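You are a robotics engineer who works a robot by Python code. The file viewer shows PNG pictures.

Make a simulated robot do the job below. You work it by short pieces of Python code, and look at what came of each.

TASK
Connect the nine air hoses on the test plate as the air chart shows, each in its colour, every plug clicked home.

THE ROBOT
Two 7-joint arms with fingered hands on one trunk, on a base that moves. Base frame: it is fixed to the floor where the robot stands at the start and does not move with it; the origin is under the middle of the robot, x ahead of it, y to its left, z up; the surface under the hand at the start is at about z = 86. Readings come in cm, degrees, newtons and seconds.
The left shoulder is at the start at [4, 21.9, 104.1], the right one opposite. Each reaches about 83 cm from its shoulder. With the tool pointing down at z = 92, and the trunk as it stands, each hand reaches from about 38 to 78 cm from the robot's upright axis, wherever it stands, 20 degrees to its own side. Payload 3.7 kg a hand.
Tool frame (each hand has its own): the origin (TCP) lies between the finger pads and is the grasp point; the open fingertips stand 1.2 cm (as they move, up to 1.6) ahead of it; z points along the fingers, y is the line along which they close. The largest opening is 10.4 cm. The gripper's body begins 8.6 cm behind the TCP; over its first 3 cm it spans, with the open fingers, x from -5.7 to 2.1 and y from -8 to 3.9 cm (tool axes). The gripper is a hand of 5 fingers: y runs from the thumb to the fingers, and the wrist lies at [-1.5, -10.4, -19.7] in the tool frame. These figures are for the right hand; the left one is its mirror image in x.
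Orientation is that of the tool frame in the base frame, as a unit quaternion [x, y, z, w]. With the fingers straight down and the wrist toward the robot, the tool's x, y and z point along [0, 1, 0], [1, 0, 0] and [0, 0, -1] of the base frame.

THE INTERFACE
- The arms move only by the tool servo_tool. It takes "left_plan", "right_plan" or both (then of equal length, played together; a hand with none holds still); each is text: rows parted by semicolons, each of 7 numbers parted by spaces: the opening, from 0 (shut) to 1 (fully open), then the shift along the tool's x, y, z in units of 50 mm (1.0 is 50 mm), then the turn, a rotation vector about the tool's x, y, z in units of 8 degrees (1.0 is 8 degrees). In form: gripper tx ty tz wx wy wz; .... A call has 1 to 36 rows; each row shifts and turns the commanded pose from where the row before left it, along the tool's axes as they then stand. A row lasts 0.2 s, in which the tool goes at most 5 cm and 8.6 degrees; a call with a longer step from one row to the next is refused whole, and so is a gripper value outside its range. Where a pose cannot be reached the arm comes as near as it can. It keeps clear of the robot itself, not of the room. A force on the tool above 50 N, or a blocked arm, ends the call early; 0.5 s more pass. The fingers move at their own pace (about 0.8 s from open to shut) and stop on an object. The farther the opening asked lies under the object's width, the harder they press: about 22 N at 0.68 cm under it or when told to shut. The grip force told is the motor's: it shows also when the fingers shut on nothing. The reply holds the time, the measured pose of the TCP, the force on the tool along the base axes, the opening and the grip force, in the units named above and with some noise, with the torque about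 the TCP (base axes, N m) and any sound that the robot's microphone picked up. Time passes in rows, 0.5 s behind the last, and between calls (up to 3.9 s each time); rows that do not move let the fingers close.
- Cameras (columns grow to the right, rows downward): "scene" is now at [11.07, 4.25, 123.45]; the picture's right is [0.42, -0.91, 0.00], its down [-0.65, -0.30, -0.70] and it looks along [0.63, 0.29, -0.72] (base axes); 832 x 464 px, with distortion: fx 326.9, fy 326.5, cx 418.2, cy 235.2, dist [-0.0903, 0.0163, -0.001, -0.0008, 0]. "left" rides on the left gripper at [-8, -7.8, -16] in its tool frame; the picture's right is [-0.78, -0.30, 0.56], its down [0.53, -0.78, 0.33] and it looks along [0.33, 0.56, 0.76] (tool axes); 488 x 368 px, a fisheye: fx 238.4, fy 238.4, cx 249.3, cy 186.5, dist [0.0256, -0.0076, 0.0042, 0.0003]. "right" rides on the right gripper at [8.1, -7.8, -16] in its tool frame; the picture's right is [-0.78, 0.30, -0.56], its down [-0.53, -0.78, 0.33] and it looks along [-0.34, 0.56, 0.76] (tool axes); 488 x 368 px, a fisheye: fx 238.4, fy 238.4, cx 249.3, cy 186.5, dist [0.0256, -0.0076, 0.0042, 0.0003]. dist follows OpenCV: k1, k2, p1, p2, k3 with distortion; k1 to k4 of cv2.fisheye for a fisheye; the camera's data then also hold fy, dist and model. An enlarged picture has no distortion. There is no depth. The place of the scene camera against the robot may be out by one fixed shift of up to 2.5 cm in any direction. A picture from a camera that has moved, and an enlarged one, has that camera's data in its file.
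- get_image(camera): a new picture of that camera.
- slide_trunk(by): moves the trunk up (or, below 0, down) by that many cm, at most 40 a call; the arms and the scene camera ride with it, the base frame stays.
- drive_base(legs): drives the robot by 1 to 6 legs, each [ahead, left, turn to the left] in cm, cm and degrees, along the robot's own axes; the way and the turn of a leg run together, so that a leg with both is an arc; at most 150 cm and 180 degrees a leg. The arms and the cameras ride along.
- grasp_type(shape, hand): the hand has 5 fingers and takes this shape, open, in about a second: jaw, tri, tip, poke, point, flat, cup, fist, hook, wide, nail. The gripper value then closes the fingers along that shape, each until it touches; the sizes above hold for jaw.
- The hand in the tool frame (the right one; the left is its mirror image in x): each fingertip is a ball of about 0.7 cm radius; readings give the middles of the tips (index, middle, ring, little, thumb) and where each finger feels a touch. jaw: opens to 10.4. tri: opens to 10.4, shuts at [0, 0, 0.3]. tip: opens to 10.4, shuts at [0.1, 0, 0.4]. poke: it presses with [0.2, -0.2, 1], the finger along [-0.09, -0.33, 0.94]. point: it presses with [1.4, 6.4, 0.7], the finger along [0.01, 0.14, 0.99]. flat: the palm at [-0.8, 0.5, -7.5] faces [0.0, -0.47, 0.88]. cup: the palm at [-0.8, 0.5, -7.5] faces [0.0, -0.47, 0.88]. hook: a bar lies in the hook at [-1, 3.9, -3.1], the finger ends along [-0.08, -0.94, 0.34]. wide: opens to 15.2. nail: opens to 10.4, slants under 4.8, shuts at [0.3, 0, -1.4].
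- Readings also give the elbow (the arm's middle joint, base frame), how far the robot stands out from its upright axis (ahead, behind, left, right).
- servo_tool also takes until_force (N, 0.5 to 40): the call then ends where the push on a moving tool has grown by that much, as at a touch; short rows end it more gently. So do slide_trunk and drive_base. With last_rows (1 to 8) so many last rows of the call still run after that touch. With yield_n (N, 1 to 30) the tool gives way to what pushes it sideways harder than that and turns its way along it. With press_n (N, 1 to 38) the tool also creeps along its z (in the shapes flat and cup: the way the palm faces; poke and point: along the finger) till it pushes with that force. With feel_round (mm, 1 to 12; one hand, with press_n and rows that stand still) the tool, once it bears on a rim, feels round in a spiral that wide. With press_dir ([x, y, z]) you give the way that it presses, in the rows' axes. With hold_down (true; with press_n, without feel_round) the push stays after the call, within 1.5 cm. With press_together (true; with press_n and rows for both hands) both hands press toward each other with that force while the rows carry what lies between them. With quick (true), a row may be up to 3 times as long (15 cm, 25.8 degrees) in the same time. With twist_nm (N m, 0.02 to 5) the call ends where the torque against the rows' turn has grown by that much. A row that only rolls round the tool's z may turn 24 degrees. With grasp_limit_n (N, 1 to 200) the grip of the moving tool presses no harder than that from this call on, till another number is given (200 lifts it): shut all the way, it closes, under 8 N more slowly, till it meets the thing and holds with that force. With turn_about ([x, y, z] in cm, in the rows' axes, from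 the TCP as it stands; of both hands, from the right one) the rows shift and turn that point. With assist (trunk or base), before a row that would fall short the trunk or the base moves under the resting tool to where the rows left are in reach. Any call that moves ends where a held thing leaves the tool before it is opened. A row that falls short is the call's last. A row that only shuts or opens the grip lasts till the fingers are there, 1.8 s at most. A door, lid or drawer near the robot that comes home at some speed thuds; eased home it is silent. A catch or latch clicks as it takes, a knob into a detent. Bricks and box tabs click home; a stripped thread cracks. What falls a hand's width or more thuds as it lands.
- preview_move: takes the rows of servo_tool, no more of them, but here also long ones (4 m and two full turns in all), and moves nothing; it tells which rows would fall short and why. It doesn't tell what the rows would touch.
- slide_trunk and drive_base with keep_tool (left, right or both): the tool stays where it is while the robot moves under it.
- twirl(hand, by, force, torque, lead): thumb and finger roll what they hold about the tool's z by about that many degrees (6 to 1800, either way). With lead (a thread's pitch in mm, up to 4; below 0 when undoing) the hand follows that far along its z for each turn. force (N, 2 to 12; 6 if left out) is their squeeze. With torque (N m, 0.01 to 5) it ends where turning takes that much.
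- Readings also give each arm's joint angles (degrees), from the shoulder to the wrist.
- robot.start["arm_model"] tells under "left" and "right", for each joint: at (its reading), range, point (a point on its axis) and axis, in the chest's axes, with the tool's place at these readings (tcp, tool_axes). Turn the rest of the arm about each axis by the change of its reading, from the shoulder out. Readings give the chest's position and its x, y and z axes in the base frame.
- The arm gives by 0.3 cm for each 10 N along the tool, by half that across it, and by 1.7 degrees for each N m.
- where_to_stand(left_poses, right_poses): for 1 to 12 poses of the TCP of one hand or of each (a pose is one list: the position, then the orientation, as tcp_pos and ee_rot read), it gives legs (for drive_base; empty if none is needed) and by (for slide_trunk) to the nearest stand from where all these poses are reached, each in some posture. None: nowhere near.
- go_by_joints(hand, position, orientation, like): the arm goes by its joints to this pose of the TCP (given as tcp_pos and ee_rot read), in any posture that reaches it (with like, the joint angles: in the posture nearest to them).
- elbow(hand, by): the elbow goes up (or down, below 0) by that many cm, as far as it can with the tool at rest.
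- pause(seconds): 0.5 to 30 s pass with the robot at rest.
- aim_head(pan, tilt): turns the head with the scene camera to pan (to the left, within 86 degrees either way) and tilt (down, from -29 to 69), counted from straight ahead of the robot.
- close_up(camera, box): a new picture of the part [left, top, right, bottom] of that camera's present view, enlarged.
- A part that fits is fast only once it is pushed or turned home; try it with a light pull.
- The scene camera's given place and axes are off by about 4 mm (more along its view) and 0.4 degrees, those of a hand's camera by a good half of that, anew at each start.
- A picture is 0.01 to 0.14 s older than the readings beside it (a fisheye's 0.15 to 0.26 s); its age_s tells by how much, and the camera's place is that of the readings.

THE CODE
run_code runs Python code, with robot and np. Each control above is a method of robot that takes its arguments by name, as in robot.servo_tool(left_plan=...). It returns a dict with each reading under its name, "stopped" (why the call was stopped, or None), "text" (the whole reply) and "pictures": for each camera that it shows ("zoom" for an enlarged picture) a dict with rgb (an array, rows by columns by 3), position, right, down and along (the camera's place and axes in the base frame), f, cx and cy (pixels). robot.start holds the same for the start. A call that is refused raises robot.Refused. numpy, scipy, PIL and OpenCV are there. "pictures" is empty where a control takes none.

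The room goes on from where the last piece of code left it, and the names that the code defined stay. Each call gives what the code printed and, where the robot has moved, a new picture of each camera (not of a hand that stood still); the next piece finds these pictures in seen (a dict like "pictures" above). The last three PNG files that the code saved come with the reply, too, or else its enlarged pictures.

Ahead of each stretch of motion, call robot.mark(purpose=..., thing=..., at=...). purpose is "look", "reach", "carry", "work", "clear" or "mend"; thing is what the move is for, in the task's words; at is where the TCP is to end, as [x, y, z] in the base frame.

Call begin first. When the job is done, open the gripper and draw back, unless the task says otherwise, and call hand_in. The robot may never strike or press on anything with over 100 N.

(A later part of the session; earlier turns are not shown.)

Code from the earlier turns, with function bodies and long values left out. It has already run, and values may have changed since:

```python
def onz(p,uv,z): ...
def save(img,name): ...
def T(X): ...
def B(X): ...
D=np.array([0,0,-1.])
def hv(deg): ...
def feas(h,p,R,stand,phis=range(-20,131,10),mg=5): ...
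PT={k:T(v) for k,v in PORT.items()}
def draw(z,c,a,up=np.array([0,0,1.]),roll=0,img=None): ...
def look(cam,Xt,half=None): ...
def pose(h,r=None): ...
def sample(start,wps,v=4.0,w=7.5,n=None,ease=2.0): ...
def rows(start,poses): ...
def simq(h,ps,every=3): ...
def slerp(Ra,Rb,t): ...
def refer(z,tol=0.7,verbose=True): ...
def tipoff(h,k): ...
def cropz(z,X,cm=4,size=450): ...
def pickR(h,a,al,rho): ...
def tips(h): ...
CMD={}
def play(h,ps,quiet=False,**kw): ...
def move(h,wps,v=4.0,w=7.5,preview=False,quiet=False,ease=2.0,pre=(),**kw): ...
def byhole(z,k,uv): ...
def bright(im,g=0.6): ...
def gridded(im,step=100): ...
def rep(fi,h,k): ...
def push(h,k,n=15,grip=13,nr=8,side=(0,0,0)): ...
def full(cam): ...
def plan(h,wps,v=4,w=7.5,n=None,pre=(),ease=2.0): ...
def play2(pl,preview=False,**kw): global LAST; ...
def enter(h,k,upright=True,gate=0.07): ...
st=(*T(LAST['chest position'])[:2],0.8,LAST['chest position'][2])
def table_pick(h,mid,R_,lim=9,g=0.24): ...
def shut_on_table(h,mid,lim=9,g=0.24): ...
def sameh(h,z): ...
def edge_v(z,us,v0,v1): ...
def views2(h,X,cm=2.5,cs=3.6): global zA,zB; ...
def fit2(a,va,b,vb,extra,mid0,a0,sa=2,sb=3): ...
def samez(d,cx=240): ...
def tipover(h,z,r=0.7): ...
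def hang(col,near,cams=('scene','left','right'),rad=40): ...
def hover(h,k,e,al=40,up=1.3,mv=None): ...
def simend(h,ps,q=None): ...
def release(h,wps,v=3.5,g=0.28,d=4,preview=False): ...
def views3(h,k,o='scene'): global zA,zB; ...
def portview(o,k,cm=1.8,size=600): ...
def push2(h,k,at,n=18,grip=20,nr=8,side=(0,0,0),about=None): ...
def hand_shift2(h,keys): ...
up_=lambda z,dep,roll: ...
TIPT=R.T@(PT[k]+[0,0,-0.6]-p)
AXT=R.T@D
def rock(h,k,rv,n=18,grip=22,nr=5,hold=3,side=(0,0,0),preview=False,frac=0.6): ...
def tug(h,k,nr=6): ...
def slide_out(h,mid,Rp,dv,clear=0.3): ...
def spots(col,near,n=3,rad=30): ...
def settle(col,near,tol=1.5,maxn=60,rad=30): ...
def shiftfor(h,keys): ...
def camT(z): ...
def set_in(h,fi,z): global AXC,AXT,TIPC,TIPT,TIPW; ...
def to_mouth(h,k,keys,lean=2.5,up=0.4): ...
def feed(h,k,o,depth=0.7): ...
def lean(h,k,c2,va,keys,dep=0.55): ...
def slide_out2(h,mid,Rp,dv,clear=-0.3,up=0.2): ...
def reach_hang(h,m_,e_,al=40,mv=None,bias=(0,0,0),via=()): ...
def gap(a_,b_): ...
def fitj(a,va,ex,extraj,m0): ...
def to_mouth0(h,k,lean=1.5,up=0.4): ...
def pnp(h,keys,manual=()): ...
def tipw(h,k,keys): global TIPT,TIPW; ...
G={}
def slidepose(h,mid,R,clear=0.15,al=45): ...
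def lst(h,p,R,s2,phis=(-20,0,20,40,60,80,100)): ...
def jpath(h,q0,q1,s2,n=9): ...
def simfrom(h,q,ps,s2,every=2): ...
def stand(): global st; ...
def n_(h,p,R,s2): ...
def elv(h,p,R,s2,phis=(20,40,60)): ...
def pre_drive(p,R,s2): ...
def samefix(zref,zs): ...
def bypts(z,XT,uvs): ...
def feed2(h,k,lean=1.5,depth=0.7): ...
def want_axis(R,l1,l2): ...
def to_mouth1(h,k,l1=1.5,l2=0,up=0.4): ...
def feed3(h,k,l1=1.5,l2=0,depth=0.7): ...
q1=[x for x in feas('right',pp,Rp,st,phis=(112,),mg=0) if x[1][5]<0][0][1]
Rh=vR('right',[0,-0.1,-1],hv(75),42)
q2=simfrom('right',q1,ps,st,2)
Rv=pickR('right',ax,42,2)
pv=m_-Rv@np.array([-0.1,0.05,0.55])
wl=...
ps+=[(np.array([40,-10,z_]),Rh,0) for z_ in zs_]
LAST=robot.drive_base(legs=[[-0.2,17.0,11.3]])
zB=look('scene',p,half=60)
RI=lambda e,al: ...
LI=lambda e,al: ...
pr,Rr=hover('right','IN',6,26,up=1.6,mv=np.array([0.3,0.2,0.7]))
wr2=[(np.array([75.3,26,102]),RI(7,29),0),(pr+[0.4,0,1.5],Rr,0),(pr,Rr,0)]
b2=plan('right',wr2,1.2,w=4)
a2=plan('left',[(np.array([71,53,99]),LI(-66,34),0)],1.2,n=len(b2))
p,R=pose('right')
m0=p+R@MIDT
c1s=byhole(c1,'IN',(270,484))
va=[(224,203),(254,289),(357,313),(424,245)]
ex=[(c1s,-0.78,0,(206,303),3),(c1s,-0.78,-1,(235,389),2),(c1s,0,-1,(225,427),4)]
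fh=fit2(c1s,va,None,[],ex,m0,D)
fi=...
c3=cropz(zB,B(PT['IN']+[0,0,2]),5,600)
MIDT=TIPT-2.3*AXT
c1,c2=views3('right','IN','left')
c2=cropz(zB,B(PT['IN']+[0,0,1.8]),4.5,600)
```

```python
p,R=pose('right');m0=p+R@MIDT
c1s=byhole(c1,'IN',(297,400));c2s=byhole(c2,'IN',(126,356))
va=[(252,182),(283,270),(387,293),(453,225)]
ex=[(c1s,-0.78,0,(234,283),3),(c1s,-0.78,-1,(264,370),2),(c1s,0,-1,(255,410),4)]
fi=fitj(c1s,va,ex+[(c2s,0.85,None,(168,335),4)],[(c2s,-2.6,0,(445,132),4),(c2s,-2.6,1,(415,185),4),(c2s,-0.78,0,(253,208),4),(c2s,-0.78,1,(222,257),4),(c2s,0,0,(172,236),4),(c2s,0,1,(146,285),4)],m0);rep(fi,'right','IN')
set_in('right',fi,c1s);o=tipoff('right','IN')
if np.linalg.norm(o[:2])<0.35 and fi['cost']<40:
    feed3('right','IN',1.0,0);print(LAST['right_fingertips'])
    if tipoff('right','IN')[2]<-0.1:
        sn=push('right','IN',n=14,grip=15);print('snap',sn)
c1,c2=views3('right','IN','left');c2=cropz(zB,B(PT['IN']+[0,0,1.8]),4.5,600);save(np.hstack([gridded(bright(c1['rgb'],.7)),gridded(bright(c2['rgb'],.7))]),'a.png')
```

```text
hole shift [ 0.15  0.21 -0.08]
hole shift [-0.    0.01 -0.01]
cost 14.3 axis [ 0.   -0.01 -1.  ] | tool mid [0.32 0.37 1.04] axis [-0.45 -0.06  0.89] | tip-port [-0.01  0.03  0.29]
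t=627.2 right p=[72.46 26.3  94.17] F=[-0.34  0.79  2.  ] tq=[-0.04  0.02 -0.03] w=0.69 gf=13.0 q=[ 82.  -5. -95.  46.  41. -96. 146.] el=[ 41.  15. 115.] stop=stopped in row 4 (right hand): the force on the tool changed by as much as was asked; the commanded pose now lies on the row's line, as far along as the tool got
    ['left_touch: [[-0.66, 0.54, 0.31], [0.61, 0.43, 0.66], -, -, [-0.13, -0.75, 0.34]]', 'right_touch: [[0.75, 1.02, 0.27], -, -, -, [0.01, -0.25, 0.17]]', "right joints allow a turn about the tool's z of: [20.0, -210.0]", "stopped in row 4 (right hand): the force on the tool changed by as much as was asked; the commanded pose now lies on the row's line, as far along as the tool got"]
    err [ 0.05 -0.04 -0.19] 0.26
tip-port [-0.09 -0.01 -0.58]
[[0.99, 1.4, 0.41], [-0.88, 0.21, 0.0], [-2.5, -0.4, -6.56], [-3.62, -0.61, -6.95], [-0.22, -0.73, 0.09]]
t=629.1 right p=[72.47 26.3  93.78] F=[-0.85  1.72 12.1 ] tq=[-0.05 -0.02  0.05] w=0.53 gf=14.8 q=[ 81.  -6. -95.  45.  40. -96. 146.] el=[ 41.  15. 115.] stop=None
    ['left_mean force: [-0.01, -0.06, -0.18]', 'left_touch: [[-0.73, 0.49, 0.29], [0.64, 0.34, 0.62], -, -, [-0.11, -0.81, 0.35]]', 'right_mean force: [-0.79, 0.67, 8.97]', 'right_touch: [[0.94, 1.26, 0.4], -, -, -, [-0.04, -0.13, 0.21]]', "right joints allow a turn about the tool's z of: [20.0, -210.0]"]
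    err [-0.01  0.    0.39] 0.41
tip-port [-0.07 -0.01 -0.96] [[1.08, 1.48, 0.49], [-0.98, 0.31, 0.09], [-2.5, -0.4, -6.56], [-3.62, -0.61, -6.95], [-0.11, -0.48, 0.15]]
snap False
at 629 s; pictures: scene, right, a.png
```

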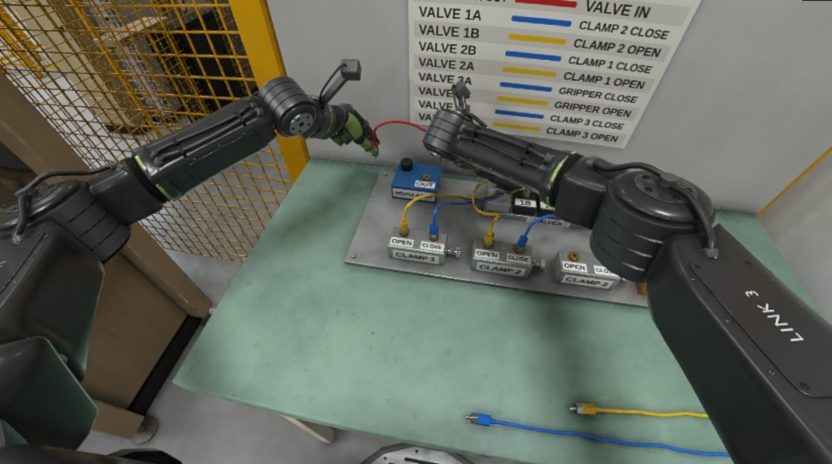

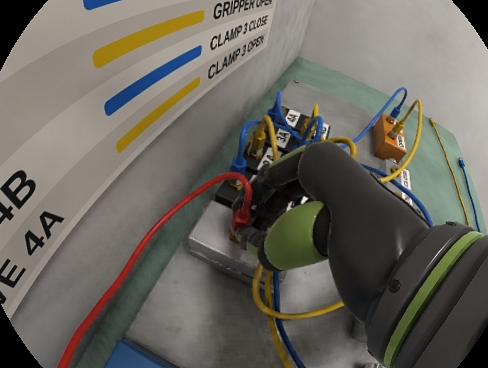

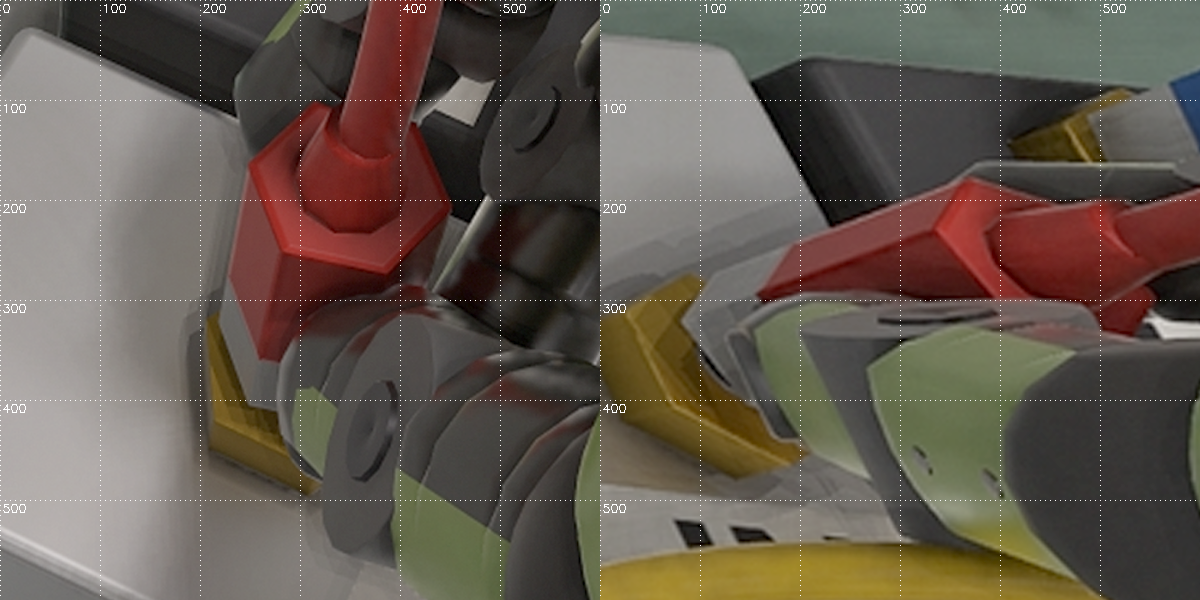

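```python
p,R=pose('right');m0=p+R@MIDT
c1s=byhole(c1,'IN',(298,364));c2s=byhole(c2,'IN',(143,364))
va=[(249,164),(281,252),(385,275),(451,206)]
ex=[(c1s,-0.78,0,(229,272),3),(c1s,-0.78,-1,(260,359),2),(c1s,0,-1,(251,404),4)]
fh=fit2(c1s,va,None,[],ex,m0,D);rep(fh,'right','IN')
fi=fitj(c1s,va,ex,[(c2s,-2.6,0,(366,178),4),(c2s,-2.6,1,(335,232),4),(c2s,-0.78,0,(190,245),4),(c2s,-0.78,1,(158,297),4),(c2s,0,0,(112,273),4),(c2s,0,1,(84,322),4)],m0);rep(fi,'right','IN')
save(np.hstack([draw(z,fi['c'],fi['a'],fi['up'],fi['roll'],bright(z['rgb'],.7)) for z in (c1s,c2s)]),'a.png');print(tips('right')-PT['IN'])
```

```text
hole shift [0.16 0.02 0.01]
hole shift [ 0.07  0.08 -0.05]
cost 1.2 axis [-0.01 -0.02 -1.  ] | tool mid [0.64 0.37 0.45] axis [-0.46 -0.06  0.89] | tip-port [-0.09  0.05 -0.29]
cost 22.3 axis [ 0.01  0.   -1.  ] | tool mid [0.48 0.56 0.87] axis [-0.45 -0.08  0.89] | tip-port [ 0.02 -0.13 -0.73]
[[ 0.45 -0.96  2.26]
 [-1.67 -0.05  1.59]
 [-0.96  0.84  1.87]]
at 629 s; pictures: a.png
```

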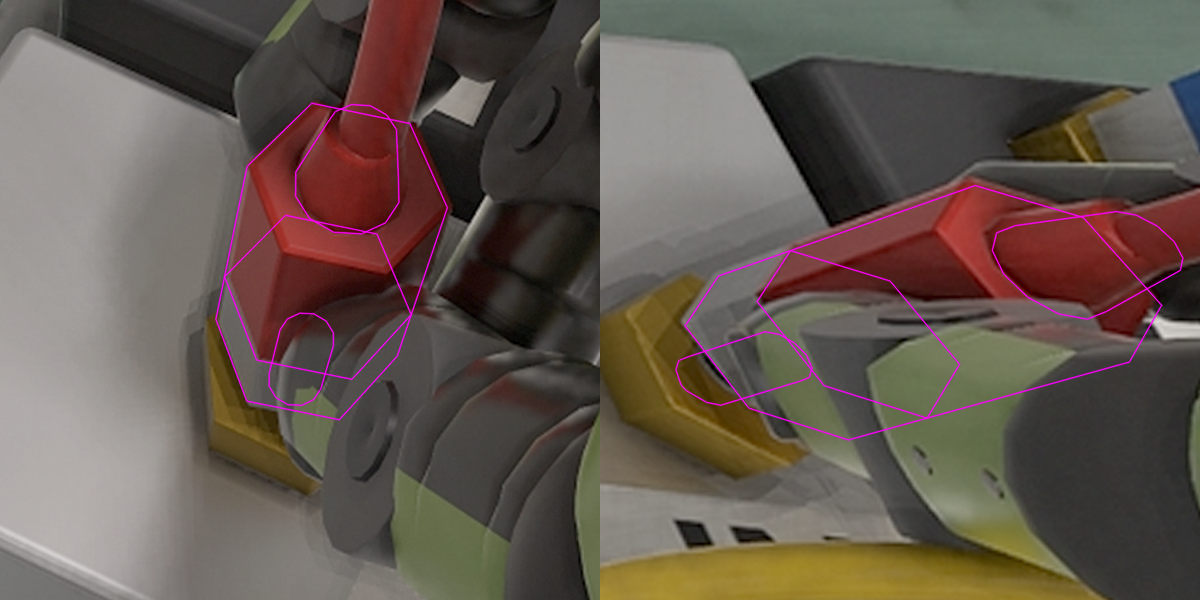

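```python
sn=push('right','IN',n=18,grip=17,nr=8,side=(-0.03,0.06,0));print('snap',sn)
c1,c2=views3('right','IN','left');c2=cropz(zB,B(PT['IN']+[0,0,1.8]),4.5,600);save(np.hstack([gridded(bright(c1['rgb'],.7)),gridded(bright(c2['rgb'],.7))]),'a.png')
```

```text
t=630.9 right p=[72.43 26.27 93.28] F=[-3.65  1.11 16.9 ] tq=[-0.06 -0.02  0.02] w=0.43 gf=17.5 q=[ 80.  -6. -95.  44.  40. -95. 146.] el=[ 41.  16. 114.] stop=None
    ['left_mean force: [0.05, -0.04, -0.8]', 'left_touch: [[-0.66, 0.51, 0.48], [0.62, 0.45, 0.57], -, -, [-0.04, -0.76, 0.3]]', 'right_mean force: [-2.49, 0.59, 15.54]', 'right_touch: [[0.92, 1.19, 0.35], -, -, -, [-0.05, 0.0, 0.25]]', "right joints allow a turn about the tool's z of: [20.0, -210.0]", 'heard: snap']
    err [0.02 0.09 0.5 ] 0.4
tip-port [-0.1  -0.05 -1.46] [[1.08, 1.48, 0.49], [-0.87, 0.24, 0.1], [-2.5, -0.4, -6.56], [-3.62, -0.61, -6.95], [-0.14, -0.36, 0.1]]
snap True
at 631 s; pictures: scene, right, a.png
```

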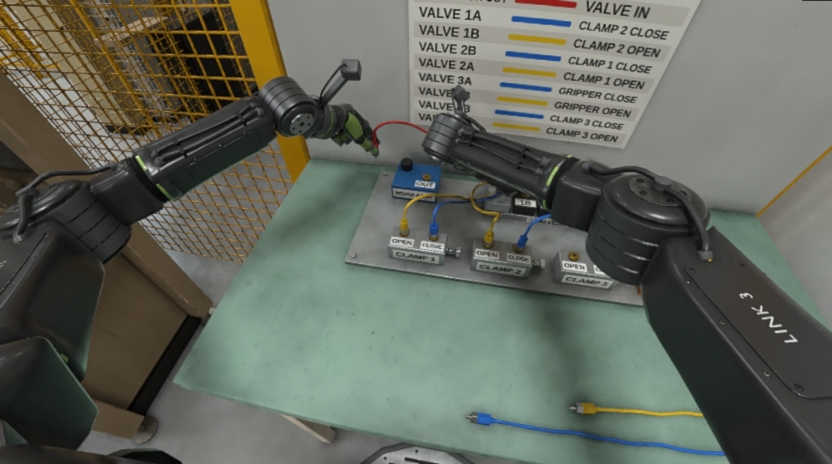

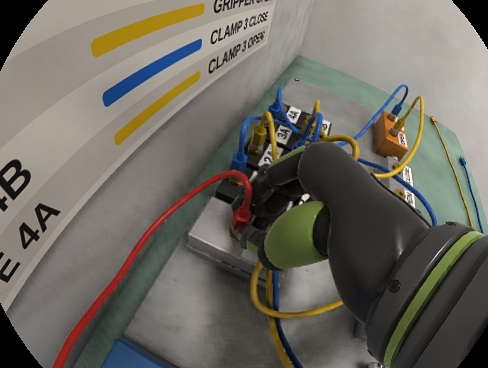

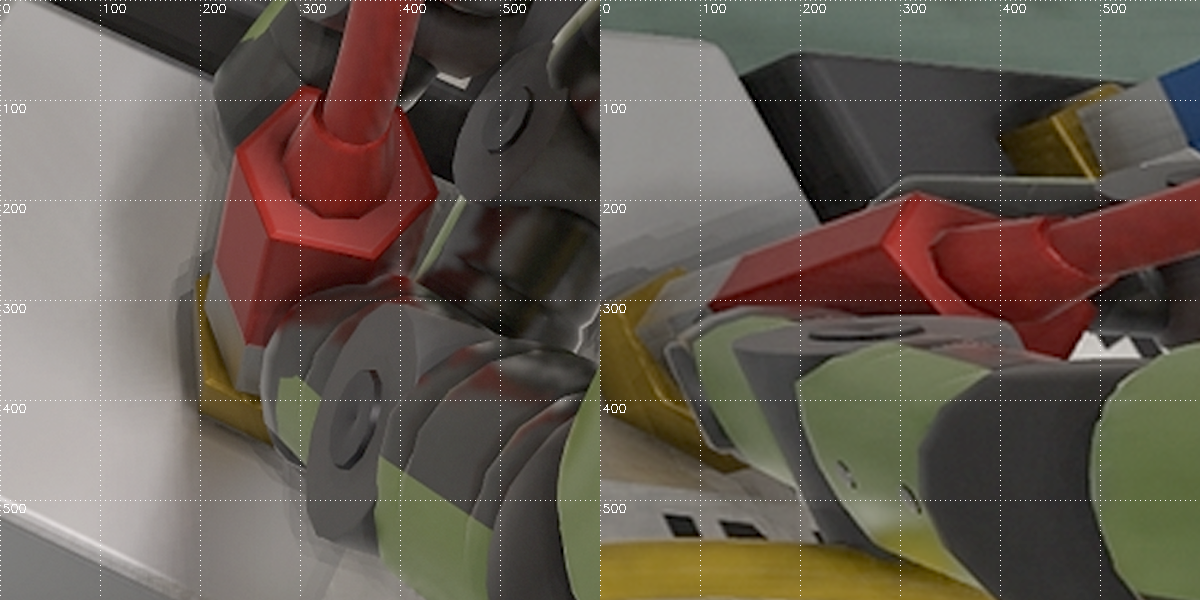

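```python
Fz=tug('right','IN',5);print('pull',Fz)
for k in ('4B','4A'):
    for e in (50,60,70,80):
        p_,R_=hover('right',k,e,30,up=0);print(k,e,n_('right',p_,R_,st),elv('right',p_,R_,st,(40,80)))
for k in ('C3C','C3O'):
    for e in (-35,-45,-55,-65):
        p_,R_=hover('left',k,e,34,up=0);print(k,e,n_('left',p_,R_,st),elv('left',p_,R_,st,(40,80)))
for v_ in (0,5,10,15):
    print(v_,'hang L',n_('left',np.array([43,v_,94]),LI(-70,40),st),'hold R',n_('right',np.array([42,v_-5,129.5]),Rh,st),n_('right',np.array([42,v_-5,121]),Rh,st))
for key in ('R4o','R3o'):
    m=G[key]['mid'];Rp=pickR('right',hv(G[key]['yaw']),45,9);pg=slidepose('right',m,Rp,0)
    print(key,n_('right',pg,Rp,st),n_('right',np.array([m[0],-41,87.6]),Rp,st),n_('right',np.array([m[0],-39.8,86]),pickR('right',[0,-0.94,-0.33],42,3),st),lst('right',pg,Rp,st,(20,60,100)))
```

```text
t=632.2 right p=[72.53 26.35 93.55] F=[-1.28  1.61 -7.6 ] tq=[ 0.05  0.11 -0.02] w=0.3 gf=17.4 q=[ 81.  -5. -95.  46.  40. -96. 146.] el=[ 41.  15. 115.] stop=None
    ['left_mean force: [-0.16, -0.21, -0.2]', 'left_touch: [[-0.65, 0.53, 0.37], [0.57, 0.38, 0.59], -, -, [-0.11, -0.82, 0.39]]', 'right_mean force: [-1.4, 0.73, -0.61]', 'right_touch: [[0.79, 1.07, 0.41], -, -, -, [-0.1, -0.04, 0.16]]', "right joints allow a turn about the tool's z of: [20.0, -210.0]"]
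    err [-0.11 -0.08 -0.27] 0.95
tip-port [-0.03  0.05 -1.2 ]
pull -7.6
4B 50 -10..130 [(40, [30, -6, 101]), (80, [31, -13, 112])]
4B 60 -10..130 [(40, [30, -7, 101]), (80, [31, -14, 112])]
4B 70 -10..130 [(40, [30, -7, 102]), (80, [31, -14, 112])]
4B 80 -10..130 [(40, [31, -7, 103]), (80, [31, -13, 112])]
4A 50 -10..130 [(40, [33, -4, 103]), (80, [34, -10, 112])]
4A 60 -10..130 [(40, [33, -5, 103]), (80, [34, -10, 113])]
4A 70 -10..130 [(40, [34, -5, 104]), (80, [34, -10, 113])]
4A 80 -10..130 [(40, [35, -5, 106]), (80, [35, -10, 113])]
C3C -35 - []
C3C -45 - []
C3C -55 - []
C3C -65 50..100 [(80, [39, 43, 112])]
C3O -35 - []
C3O -45 50..100 [(40, [33, 41, 102]), (80, [39, 43, 112])]
C3O -55 30..120 [(40, [34, 44, 101]), (80, [40, 46, 112])]
C3O -65 20..130 [(40, [34, 46, 101]), (80, [41, 49, 112])]
0 hang L - hold R 30..40 30..60
5 hang L 40..80 hold R 30..50 30..60
10 hang L 10..100 hold R 30..60 30..60
15 hang L -10..100 hold R 40..70 40..70
R4o 20..80 -10..80 -10..80 20 [-24, -15, 58, 138, 30, -51, -69] el[-1, 16, 92] | 60 [-51, 9, 38, 138, 2, -39, -16] el[-12, 3, 99]
R3o -10..90 -10..90 -10..90 20 [-12, 14, 61, 108, 39, -54, -73] el[5, 0, 90] | 60 [-39, 33, 47, 108, 32, -34, -34] el[-4, -9, 99]
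at 632 s; pictures: scene, right
```

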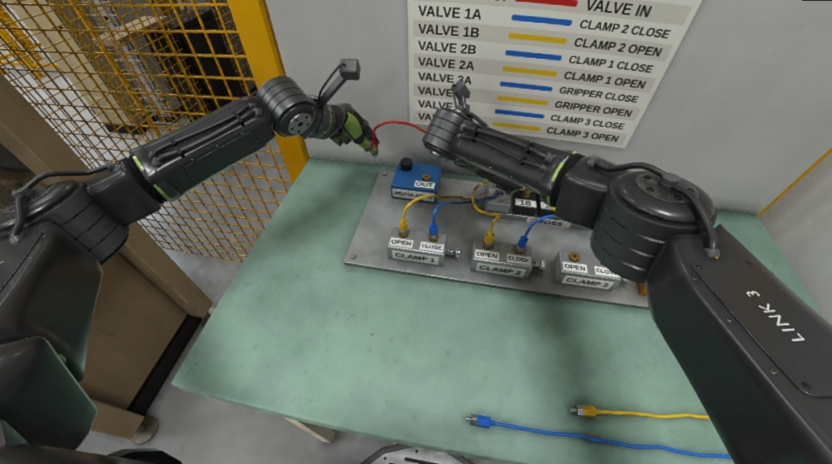

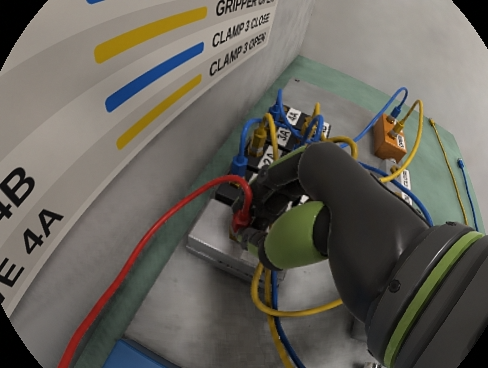

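```python
CMD.pop('right',None);p,R=pose('right')
wr=[(p+[-0.8,0,2.5],R,0.24),(np.array([73.5,26,103]),RI(8,31),0.24),(np.array([73.5,25.5,112]),RI(14,36),0.24),(np.array([66,21,116]),RI(30,36),0.26),(np.array([55,10,116]),RI(55,30),0.28)]
b_=plan('right',wr,2.5,pre=(0.22,0.24));simq('right',b_,4);print(robot.preview_move(right_plan='; '.join(rows((p,R),b_)))['text'].split('\n')[0])
robot.mark(purpose='clear',thing='red plug in the valve inlet',at=B(wr[-1][0]).round(1).tolist())
play('right',b_)
z1=refer(look('scene',[66,26,98],half=140));save(z1['rgb'],'a.png')
```

```text
0 True [ 81.  -6. -95.  46.  40. -96. 146.] [ 42.  15. 115.]
4 True [  85.   -1.  -92.   54.   42. -101.  146.] [ 43.  13. 117.]
8 True [  93.    5.  -88.   63.   43. -101.  143.] [ 43.  10. 122.]
12 True [  99.   20.  -83.   87.   47. -102.  137.] [ 41.   1. 125.]
16 True [ 99.  41. -79. 113.  54. -98. 127.] [ 36.  -9. 124.]
20 True [ 99.  63. -74. 125.  65. -87. 107.] [ 27. -17. 123.]
21 True [ 99.  64. -73. 125.  66. -86. 105.] [ 27. -18. 123.]
every row is in reach
t=638.6 right p=[ 54.87  10.07 116.11] F=[-0.23  0.36 -1.2 ] tq=[0.01 0.01 0.  ] w=2.73 gf=0.1 q=[ 98.  64. -72. 125.  66. -87. 105.] el=[ 26. -18. 123.] stop=None
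    ['left_touch: [[-0.81, 0.58, 0.35], [0.55, 0.36, 0.63], -, -, [-0.17, -0.68, 0.39]]', "right joints allow a turn about the tool's z of: [120.0, -250.0]"]
    err [ 0.13 -0.07 -0.11] 0.32
refer ['4A', '4B', 'C3O', 'C3C'] shift [0.01 0.01 0.  ] rest 0.01
at 639 s; pictures: scene, right, a.png
```

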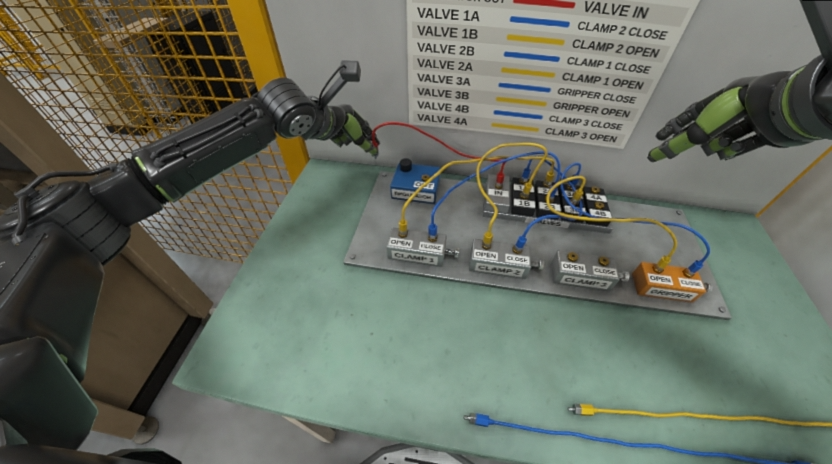

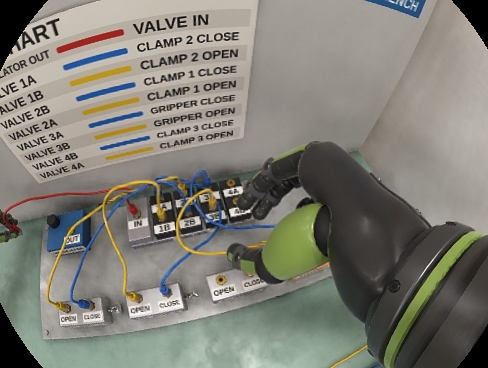

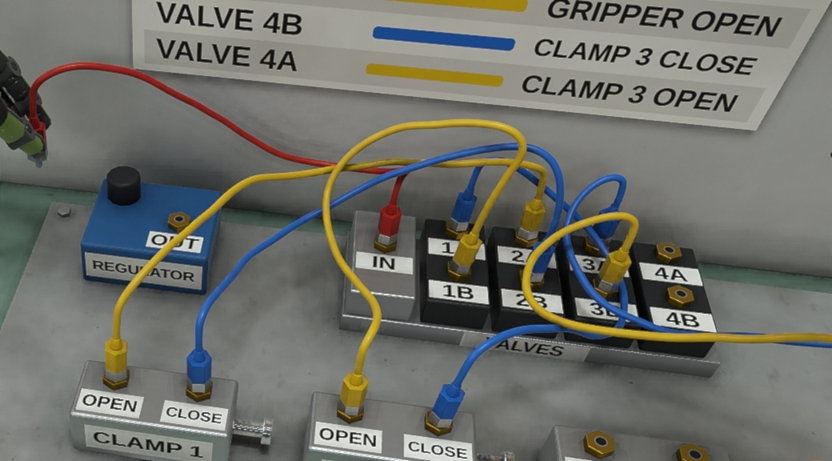

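```python
kb=T(onz(z1,(124,196),91));print('knob base',kb,[T(onz(z1,(124,175),z_)).round(2).tolist() for z_ in (92.5,93,93.5)],'radius',np.linalg.norm(T(onz(z1,(141,196),91))-kb))
pl,Rl=hover('left','OUT',-75,32,up=1.5,mv=np.array([-0.2,-0.05,0.8]))
robot.mark(purpose='carry',thing='red hose to the regulator outlet',at=B(pl).round(1).tolist())
move('left',[(pl+[-0.6,3.5,2.6],Rl,0),(pl,Rl,0)],v=2,w=4);print(LAST['left_fingertips'])
MIDT=np.array([-0.2,-0.05,0.8]);c1,c2=views3('left','OUT','scene')
zl=refer(look('right',PT['OUT']+[0,0,2],half=26));c3=cropz(zl,B(PT['OUT']+[0,0,2.5]),4.5,600);save(gridded(bright(c3['rgb'],.7)),'b.png')
```

```text
knob base [75.65 46.79 91.  ] [[76.41, 46.9, 92.5], [75.75, 46.75, 93.0], [75.1, 46.6, 93.5]] radius 1.378526634472786
t=641.3 left p=[73.11 42.23 96.15] F=[ 0.82  0.02 -1.  ] tq=[ 0.01  0.04 -0.03] w=0.61 gf=13.1 q=[ 69.  31. -70.  77.  50. -51.  75.] el=[ 37.  69. 111.] stop=None
    ['left_touch: [[-0.79, 0.6, 0.32], [0.55, 0.42, 0.66], -, -, [-0.16, -0.73, 0.42]]', "left joints allow a turn about the tool's z of: [30.0, -80.0]"]
    err [-0.38  0.21 -0.08] 0.35
[[-0.9, 0.99, 0.43], [0.87, 0.83, 0.39], [2.5, -0.44, -6.55], [3.71, -0.52, -7.12], [-0.14, -1.25, 0.27]]
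refer ['OUT'] shift [0.01 0.05 0.02] rest 0.0
at 641 s; pictures: scene, left, a.png, b.png
```

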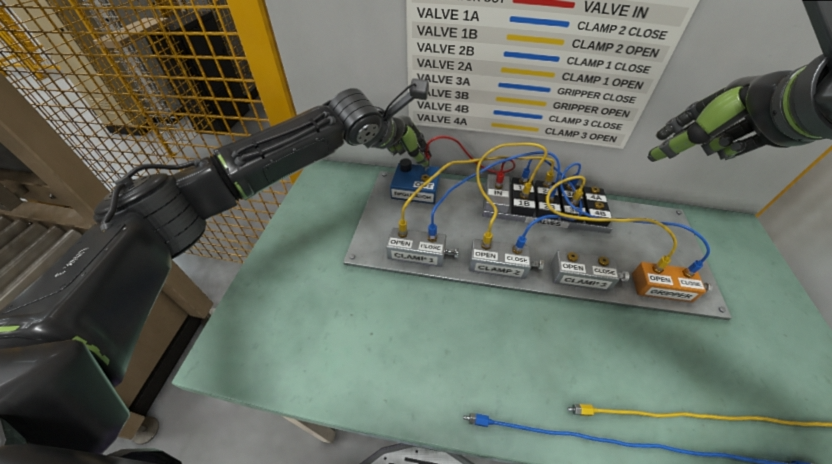

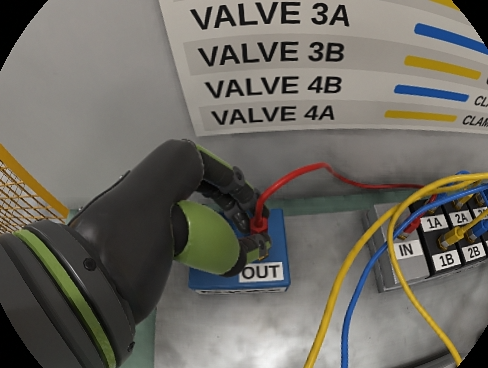

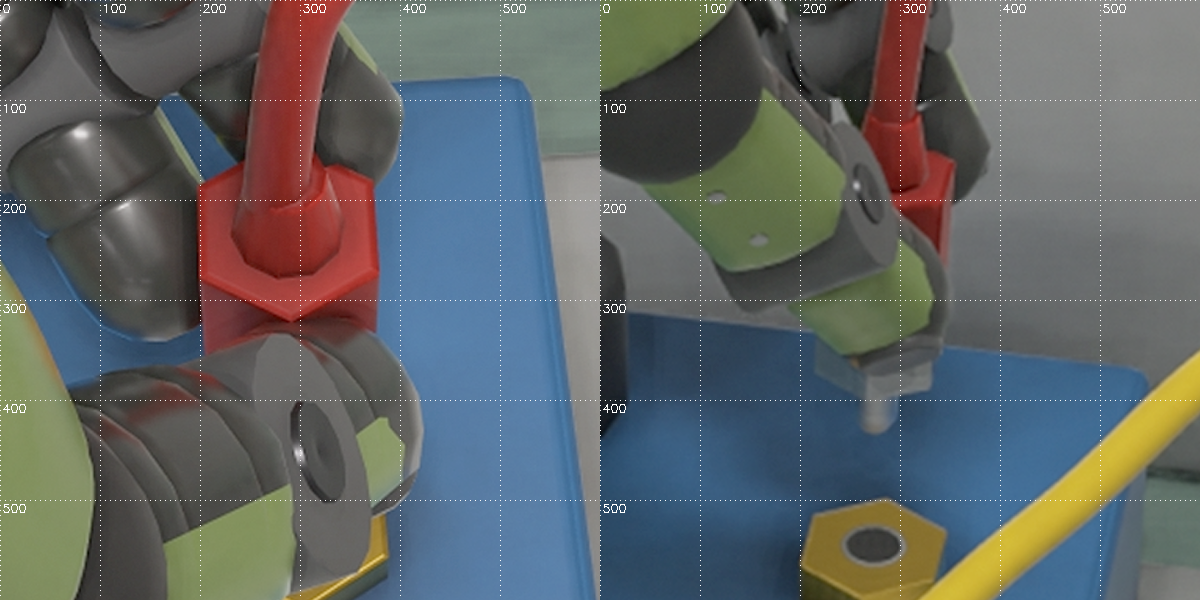

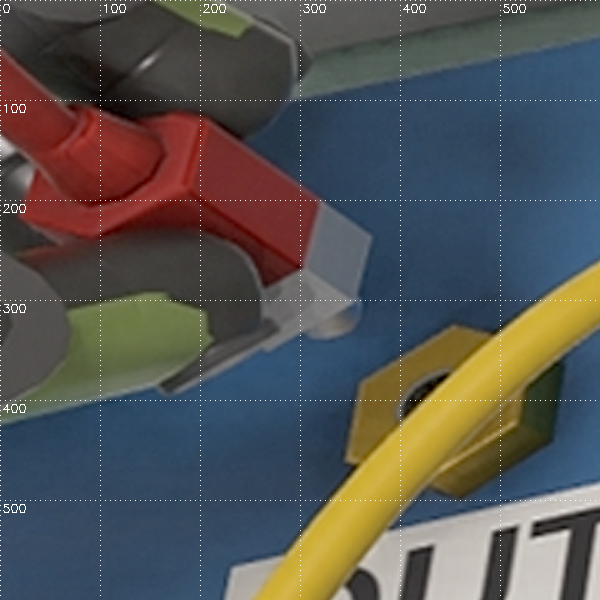

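```python
p,R=pose('left');m0=p+R@MIDT
c3s=byhole(c3,'OUT',(439,401))
vb=[(21,218),(88,235),(189,187),(201,114)]
exb=[(c3s,-0.78,-2,(304,266),2),(c3s,-0.78,-3,(320,200),2),(c3s,0,-2,(358,298),3),(c3s,0,-3,(372,238),3),(c3s,0.85,None,(333,313),4),(c2,0.85,None,(277,417),2)]
fi=fit2(c3s,vb,c2,[(349,200),(353,160)],exb,m0,D);rep(fi,'left','OUT')
va=[(199,186),(201,277),(290,320),(379,272),(374,180)]
fh=fit2(c1,va,None,[],[(c1,None,-1,(204,350),2),(c1,None,-3,(377,330),2)],m0,D);rep(fh,'left','OUT')
save(np.hstack([draw(z,fi['c'],fi['a'],fi['up'],fi['roll'],bright(z['rgb'],.7)) for z in (c1,c2,c3s)]),'a.png')
```

```text
hole shift [ 0.13 -0.14 -0.02]
cost 15.6 axis [-0.05  0.02 -1.  ] | tool mid [-0.03  0.05  0.76] axis [ 0.55 -0.04  0.83] | tip-port [0.32 0.03 1.52]
cost 1.0 axis [-0.06  0.03 -1.  ] | tool mid [-0.14 -0.1   0.69] axis [ 0.56 -0.05  0.83] | tip-port [ 0.16 -0.05  1.65]
at 641 s; pictures: a.png
```

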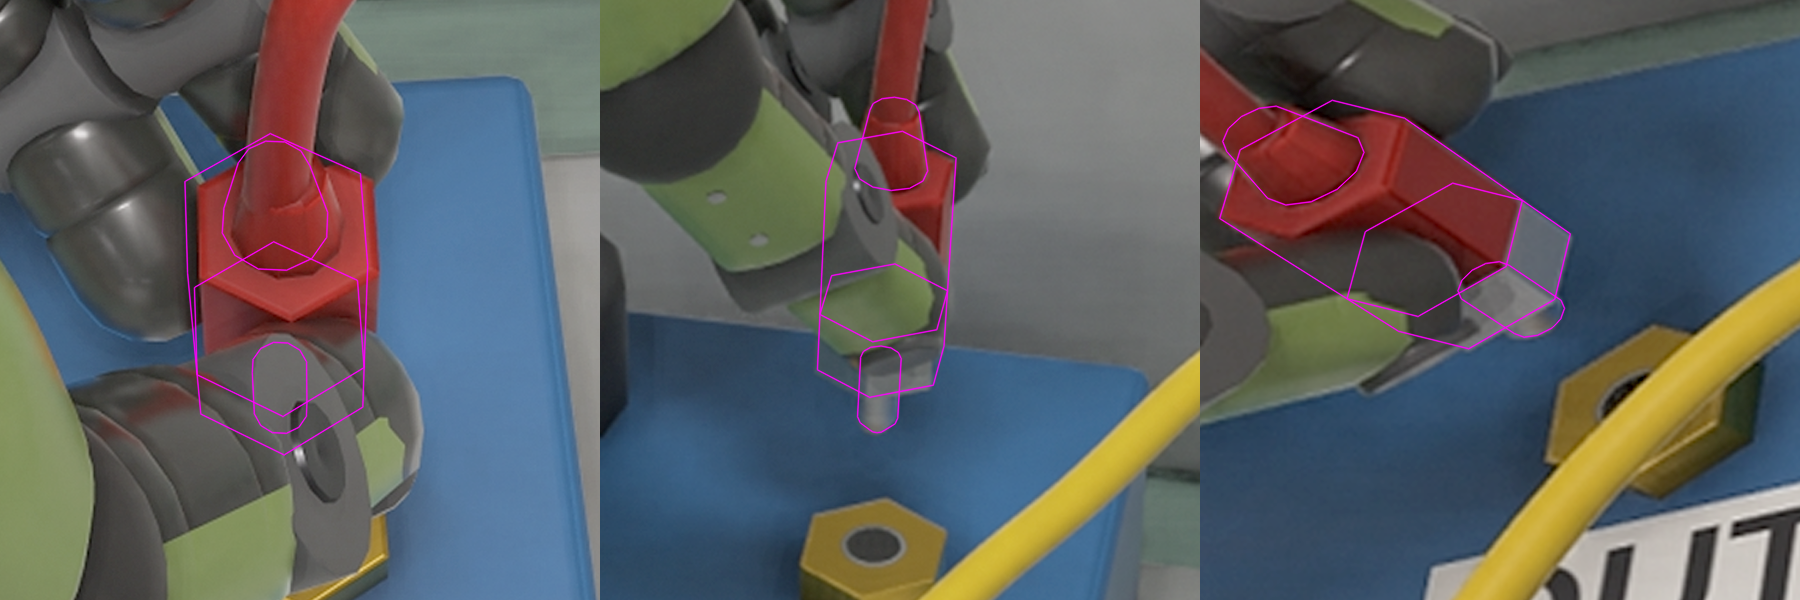

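```python
set_in('left',fi,c1);to_mouth1('left','OUT',1.5,1.0,up=0.4)
MIDT=TIPT-2.3*AXT;c1,c2=views3('left','OUT','scene')
zl=look('right',PT['OUT']+[0,0,2],half=26);c3=cropz(zl,B(PT['OUT']+[0,0,2.5]),4.5,600);save(gridded(bright(c3['rgb'],.7)),'b.png')
```

```text
t=642.2 left p=[72.57 42.14 95.01] F=[ 0.72 -0.47  0.1 ] tq=[0.02 0.03 0.02] w=0.6 gf=13.0 q=[ 66.  34. -71.  81.  44. -45.  80.] el=[ 36.  70. 110.] stop=None
    ['left_touch: [[-0.76, 0.57, 0.43], [0.63, 0.39, 0.51], -, -, [-0.22, -0.69, 0.4]]', "left joints allow a turn about the tool's z of: [30.0, -90.0]"]
    err [-0.24  0.27 -0.06] 0.4
[ 0.01 -0.16  0.41]
refer ['OUT'] shift [-0.    0.06  0.01] rest 0.0
at 642 s; pictures: scene, left, a.png, b.png
```

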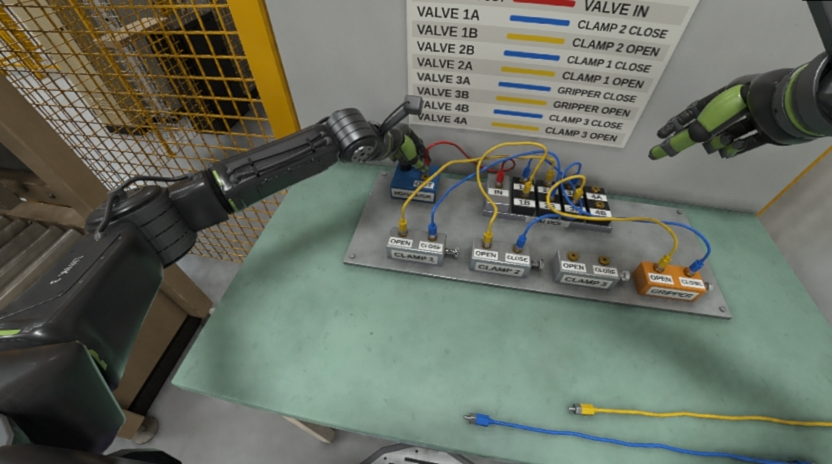

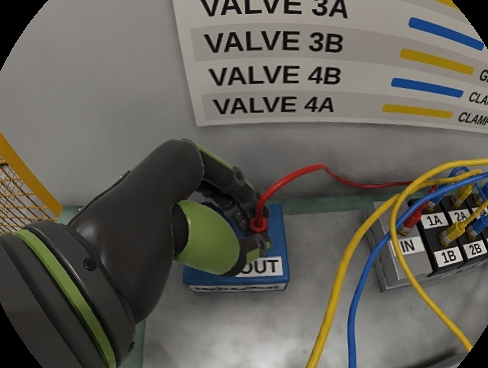

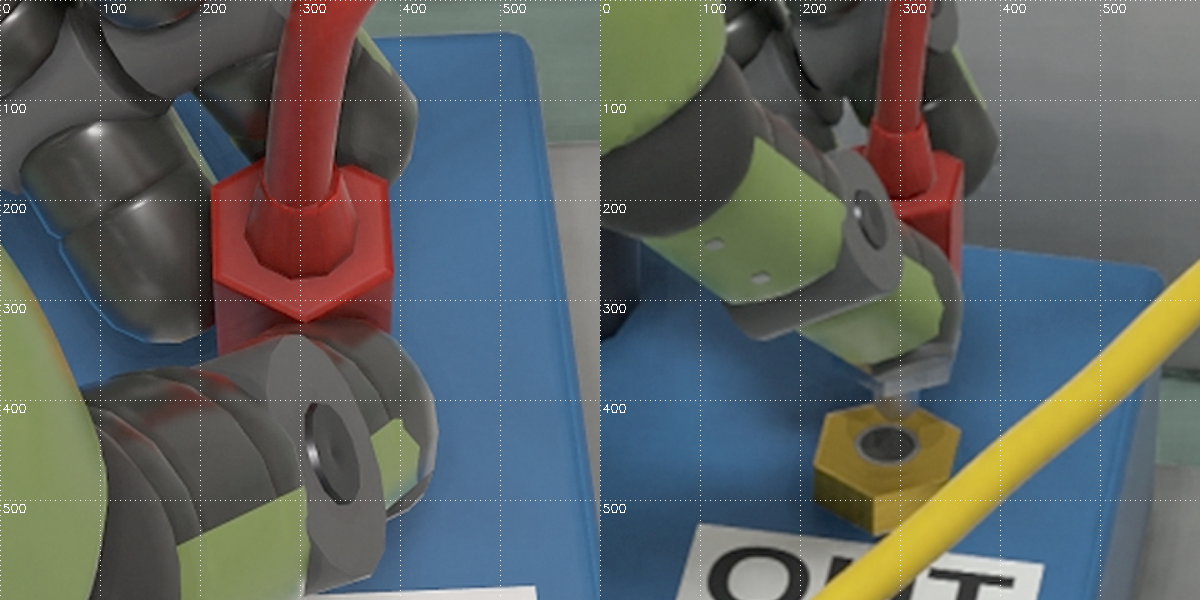

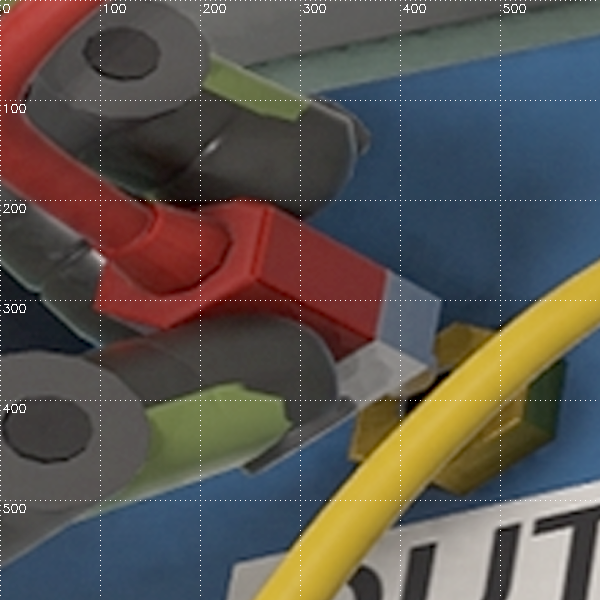

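```python
p,R=pose('left');m0=p+R@MIDT
c3s=byhole(c3,'OUT',(439,401))
vb=[(95,306),(161,328),(260,277),(272,206)]
exb=[(c3s,-0.78,-2,(375,339),2),(c3s,-0.78,-3,(389,269),2),(c3s,0,-2,(428,366),3),(c3s,0,-3,(441,300),3),(c2,0.85,None,(297,407),2)]
fi=fit2(c3s,vb,c2,[(360,203),(362,163)],exb,m0,D);rep(fi,'left','OUT')
set_in('left',fi,c1);o=tipoff('left','OUT')
if np.linalg.norm(o[:2])<0.35 and fi['cost']<40:
    feed3('left','OUT',1.5,1.0);print(LAST['left_fingertips'])
    if tipoff('left','OUT')[2]<-0.1:
        sn=push('left','OUT',n=16,grip=15);print('snap',sn)
c1,c2=views3('left','OUT','scene')
zl=look('right',PT['OUT']+[0,0,2],half=26);c3=cropz(zl,B(PT['OUT']+[0,0,2.5]),4.5,600);save(gridded(bright(c3['rgb'],.7)),'b.png')
```

```text
hole shift [ 0.13 -0.14 -0.02]
cost 22.6 axis [ 0.02 -0.   -1.  ] | tool mid [-0.02  0.11  0.73] axis [ 0.56 -0.04  0.82] | tip-port [ 0.05 -0.09  0.44]
t=644.2 left p=[72.51 42.28 94.3 ] F=[-0.66 -0.67  1.2 ] tq=[-0.   -0.01  0.02] w=0.57 gf=13.0 q=[ 65.  34. -71.  81.  43. -44.  81.] el=[ 35.  70. 109.] stop=stopped in row 5 (left hand): the force on the tool changed by as much as was asked; the commanded pose now lies on the row's line, as far along as the tool got
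    ['left_touch: [[-0.77, 0.57, 0.36], [0.66, 0.37, 0.76], -, -, [-0.26, -0.7, 0.44]]', "left joints allow a turn about the tool's z of: [20.0, -100.0]", "stopped in row 5 (left hand): the force on the tool changed by as much as was asked; the commanded pose now lies on the row's line, as far along as the tool got"]
    err [-0.25  0.24 -0.49] 0.43
tip-port [ 0.02  0.03 -0.26]
[[-0.9, 0.99, 0.43], [0.87, 0.68, 0.36], [2.5, -0.44, -6.55], [3.71, -0.52, -7.12], [-0.03, -1.18, 0.28]]
t=646.2 left p=[72.53 42.27 93.5 ] F=[-0.85  0.8  13.3 ] tq=[-0.03  0.01  0.  ] w=0.65 gf=14.8 q=[ 64.  34. -71.  80.  41. -42.  81.] el=[ 35.  70. 108.] stop=None
    ['left_mean force: [-0.62, 1.01, 9.31]', 'left_touch: [[-0.84, 0.76, 0.34], [0.65, 0.52, 0.88], -, -, [-0.35, -0.65, 0.28]]', 'right_mean force: [-0.15, 0.16, 0.14]', "left joints allow a turn about the tool's z of: [20.0, -90.0]", 'heard: snap']
    err [-0.02  0.    0.8 ] 0.83
tip-port [ 0.07 -0.01 -1.05] [[-0.99, 1.07, 0.39], [0.98, 0.72, 0.35], [2.5, -0.44, -6.55], [3.71, -0.52, -7.12], [-0.17, -1.09, 0.27]]
snap True
at 646 s; pictures: scene, left, a.png, b.png
```

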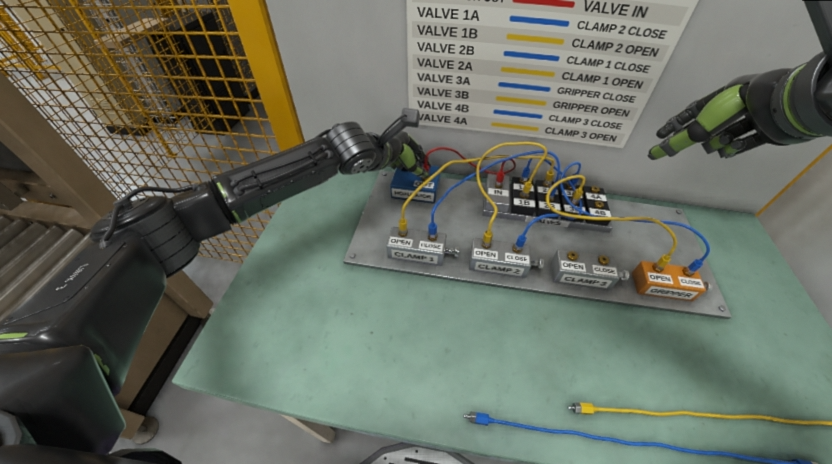

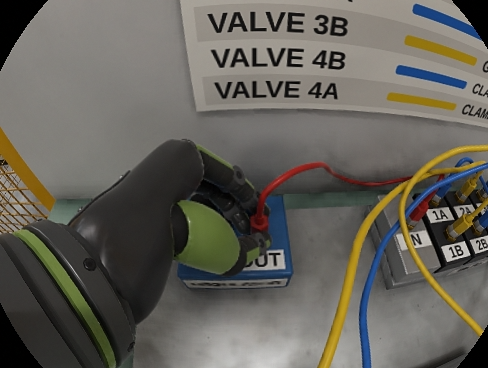

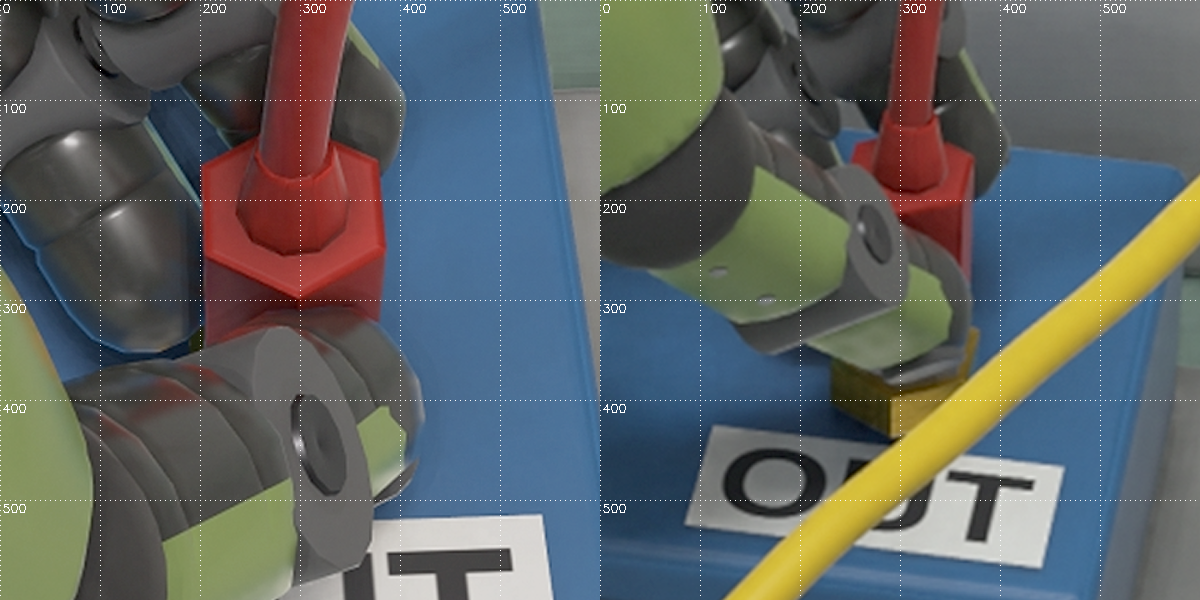

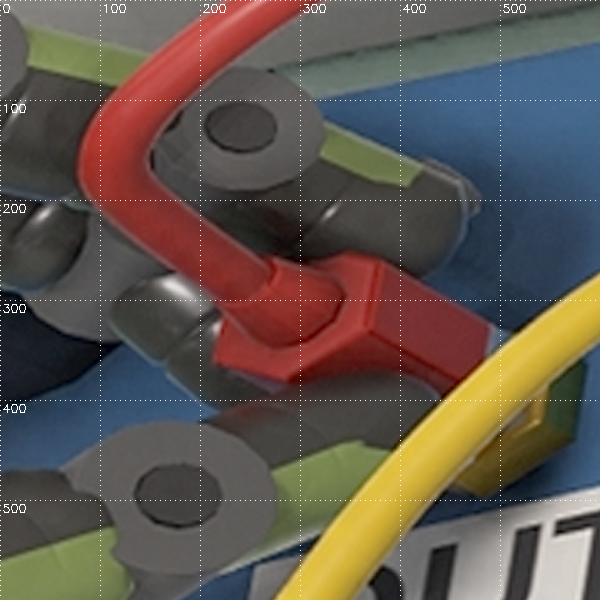

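```python
Fz=tug('left','OUT',5);print('pull',Fz)
mid=G['R4o']['mid'];yaw=G['R4o']['yaw'];Rp=pickR('right',hv(yaw),45,9);pg=slidepose('right',mid,Rp,2.0)
print(lst('right',pg,Rp,st,(30,40,50,60,70,80)))
pi_=np.array([32,-21,100.]);print(lst('right',pi_,Rp,st,(40,60,80,100)))
q1=[x for x in feas('right',pi_,Rp,st,phis=(60,),mg=0) if x[1][5]<0][0][1]
jpath('right',LAST['right_joint angles'],q1,st,11)
Rv=pickR('right',[0,-0.94,-0.33],42,3);pv=np.array([28.2,-39.8,86])
ps=sample((pi_,Rp,0),[(pg,Rp,0),(pg+[0,0,-1.7],Rp,0),(np.array([28.2,-40.5,87.6]),Rp,0),(pv,Rv,0)],3)
q2=simfrom('right',q1,ps,st,2);print()
wl=[(pv+[0.3,0.3,4],Rv,0),(np.array([36,-22,104]),slerp(Rv,Rh,0.55),0),(np.array([41,4,120.5]),Rh,0),(np.array([41,6,129.5]),Rh,0)]
q3=simfrom('right',q2,sample((pv,Rv,0),wl,3),st,2)
```

```text
t=647.6 left p=[72.55 42.25 93.77] F=[-0.91  0.51 -5.9 ] tq=[0.01 0.05 0.04] w=0.55 gf=14.5 q=[ 64.  34. -70.  81.  42. -44.  81.] el=[ 35.  70. 109.] stop=None
    ['left_mean force: [0.2, 0.21, 0.12]', 'left_touch: [[-0.79, 0.59, 0.32], [0.74, 0.44, 0.81], -, -, [0.0, -0.77, 0.41]]', 'right_mean force: [-0.06, -0.13, 0.01]', "left joints allow a turn about the tool's z of: [20.0, -100.0]"]
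    err [-0.02  0.02 -0.27] 1.09
tip-port [ 0.05  0.01 -0.79]
pull -5.9
30 [-32, -9, 53, 141, 25, -51, -55] el[-5, 13, 93] | 40 [-39, -3, 48, 141, 19, -47, -43] el[-8, 10, 95] | 50 [-45, 3, 44, 141, 13, -44, -30] el[-11, 6, 97] | 60 [-51, 10, 40, 141, 5, -43, -16] el[-12, 3, 100] | 70 [-57, 17, 38, 141, -3, -43, -2] el[-14, -1, 103] | 80 [-63, 24, 35, 141, -11, -44, 12] el[-14, -5, 106]

Traceback (most recent call last):
  File "code351", line 5, in <module>
    q1=[x for x in feas('right',pi_,Rp,st,phis=(60,),mg=0) if x[1][5]<0][0][1]
       ~~~~~~~~~~~~~~~~~~~~~~~~~~~~~~~~~~~~~~~~~~~~~~~~~~~~~~~~~~~~~~~~~^^^
IndexError: list index out of range
at 648 s; pictures: scene, left
```

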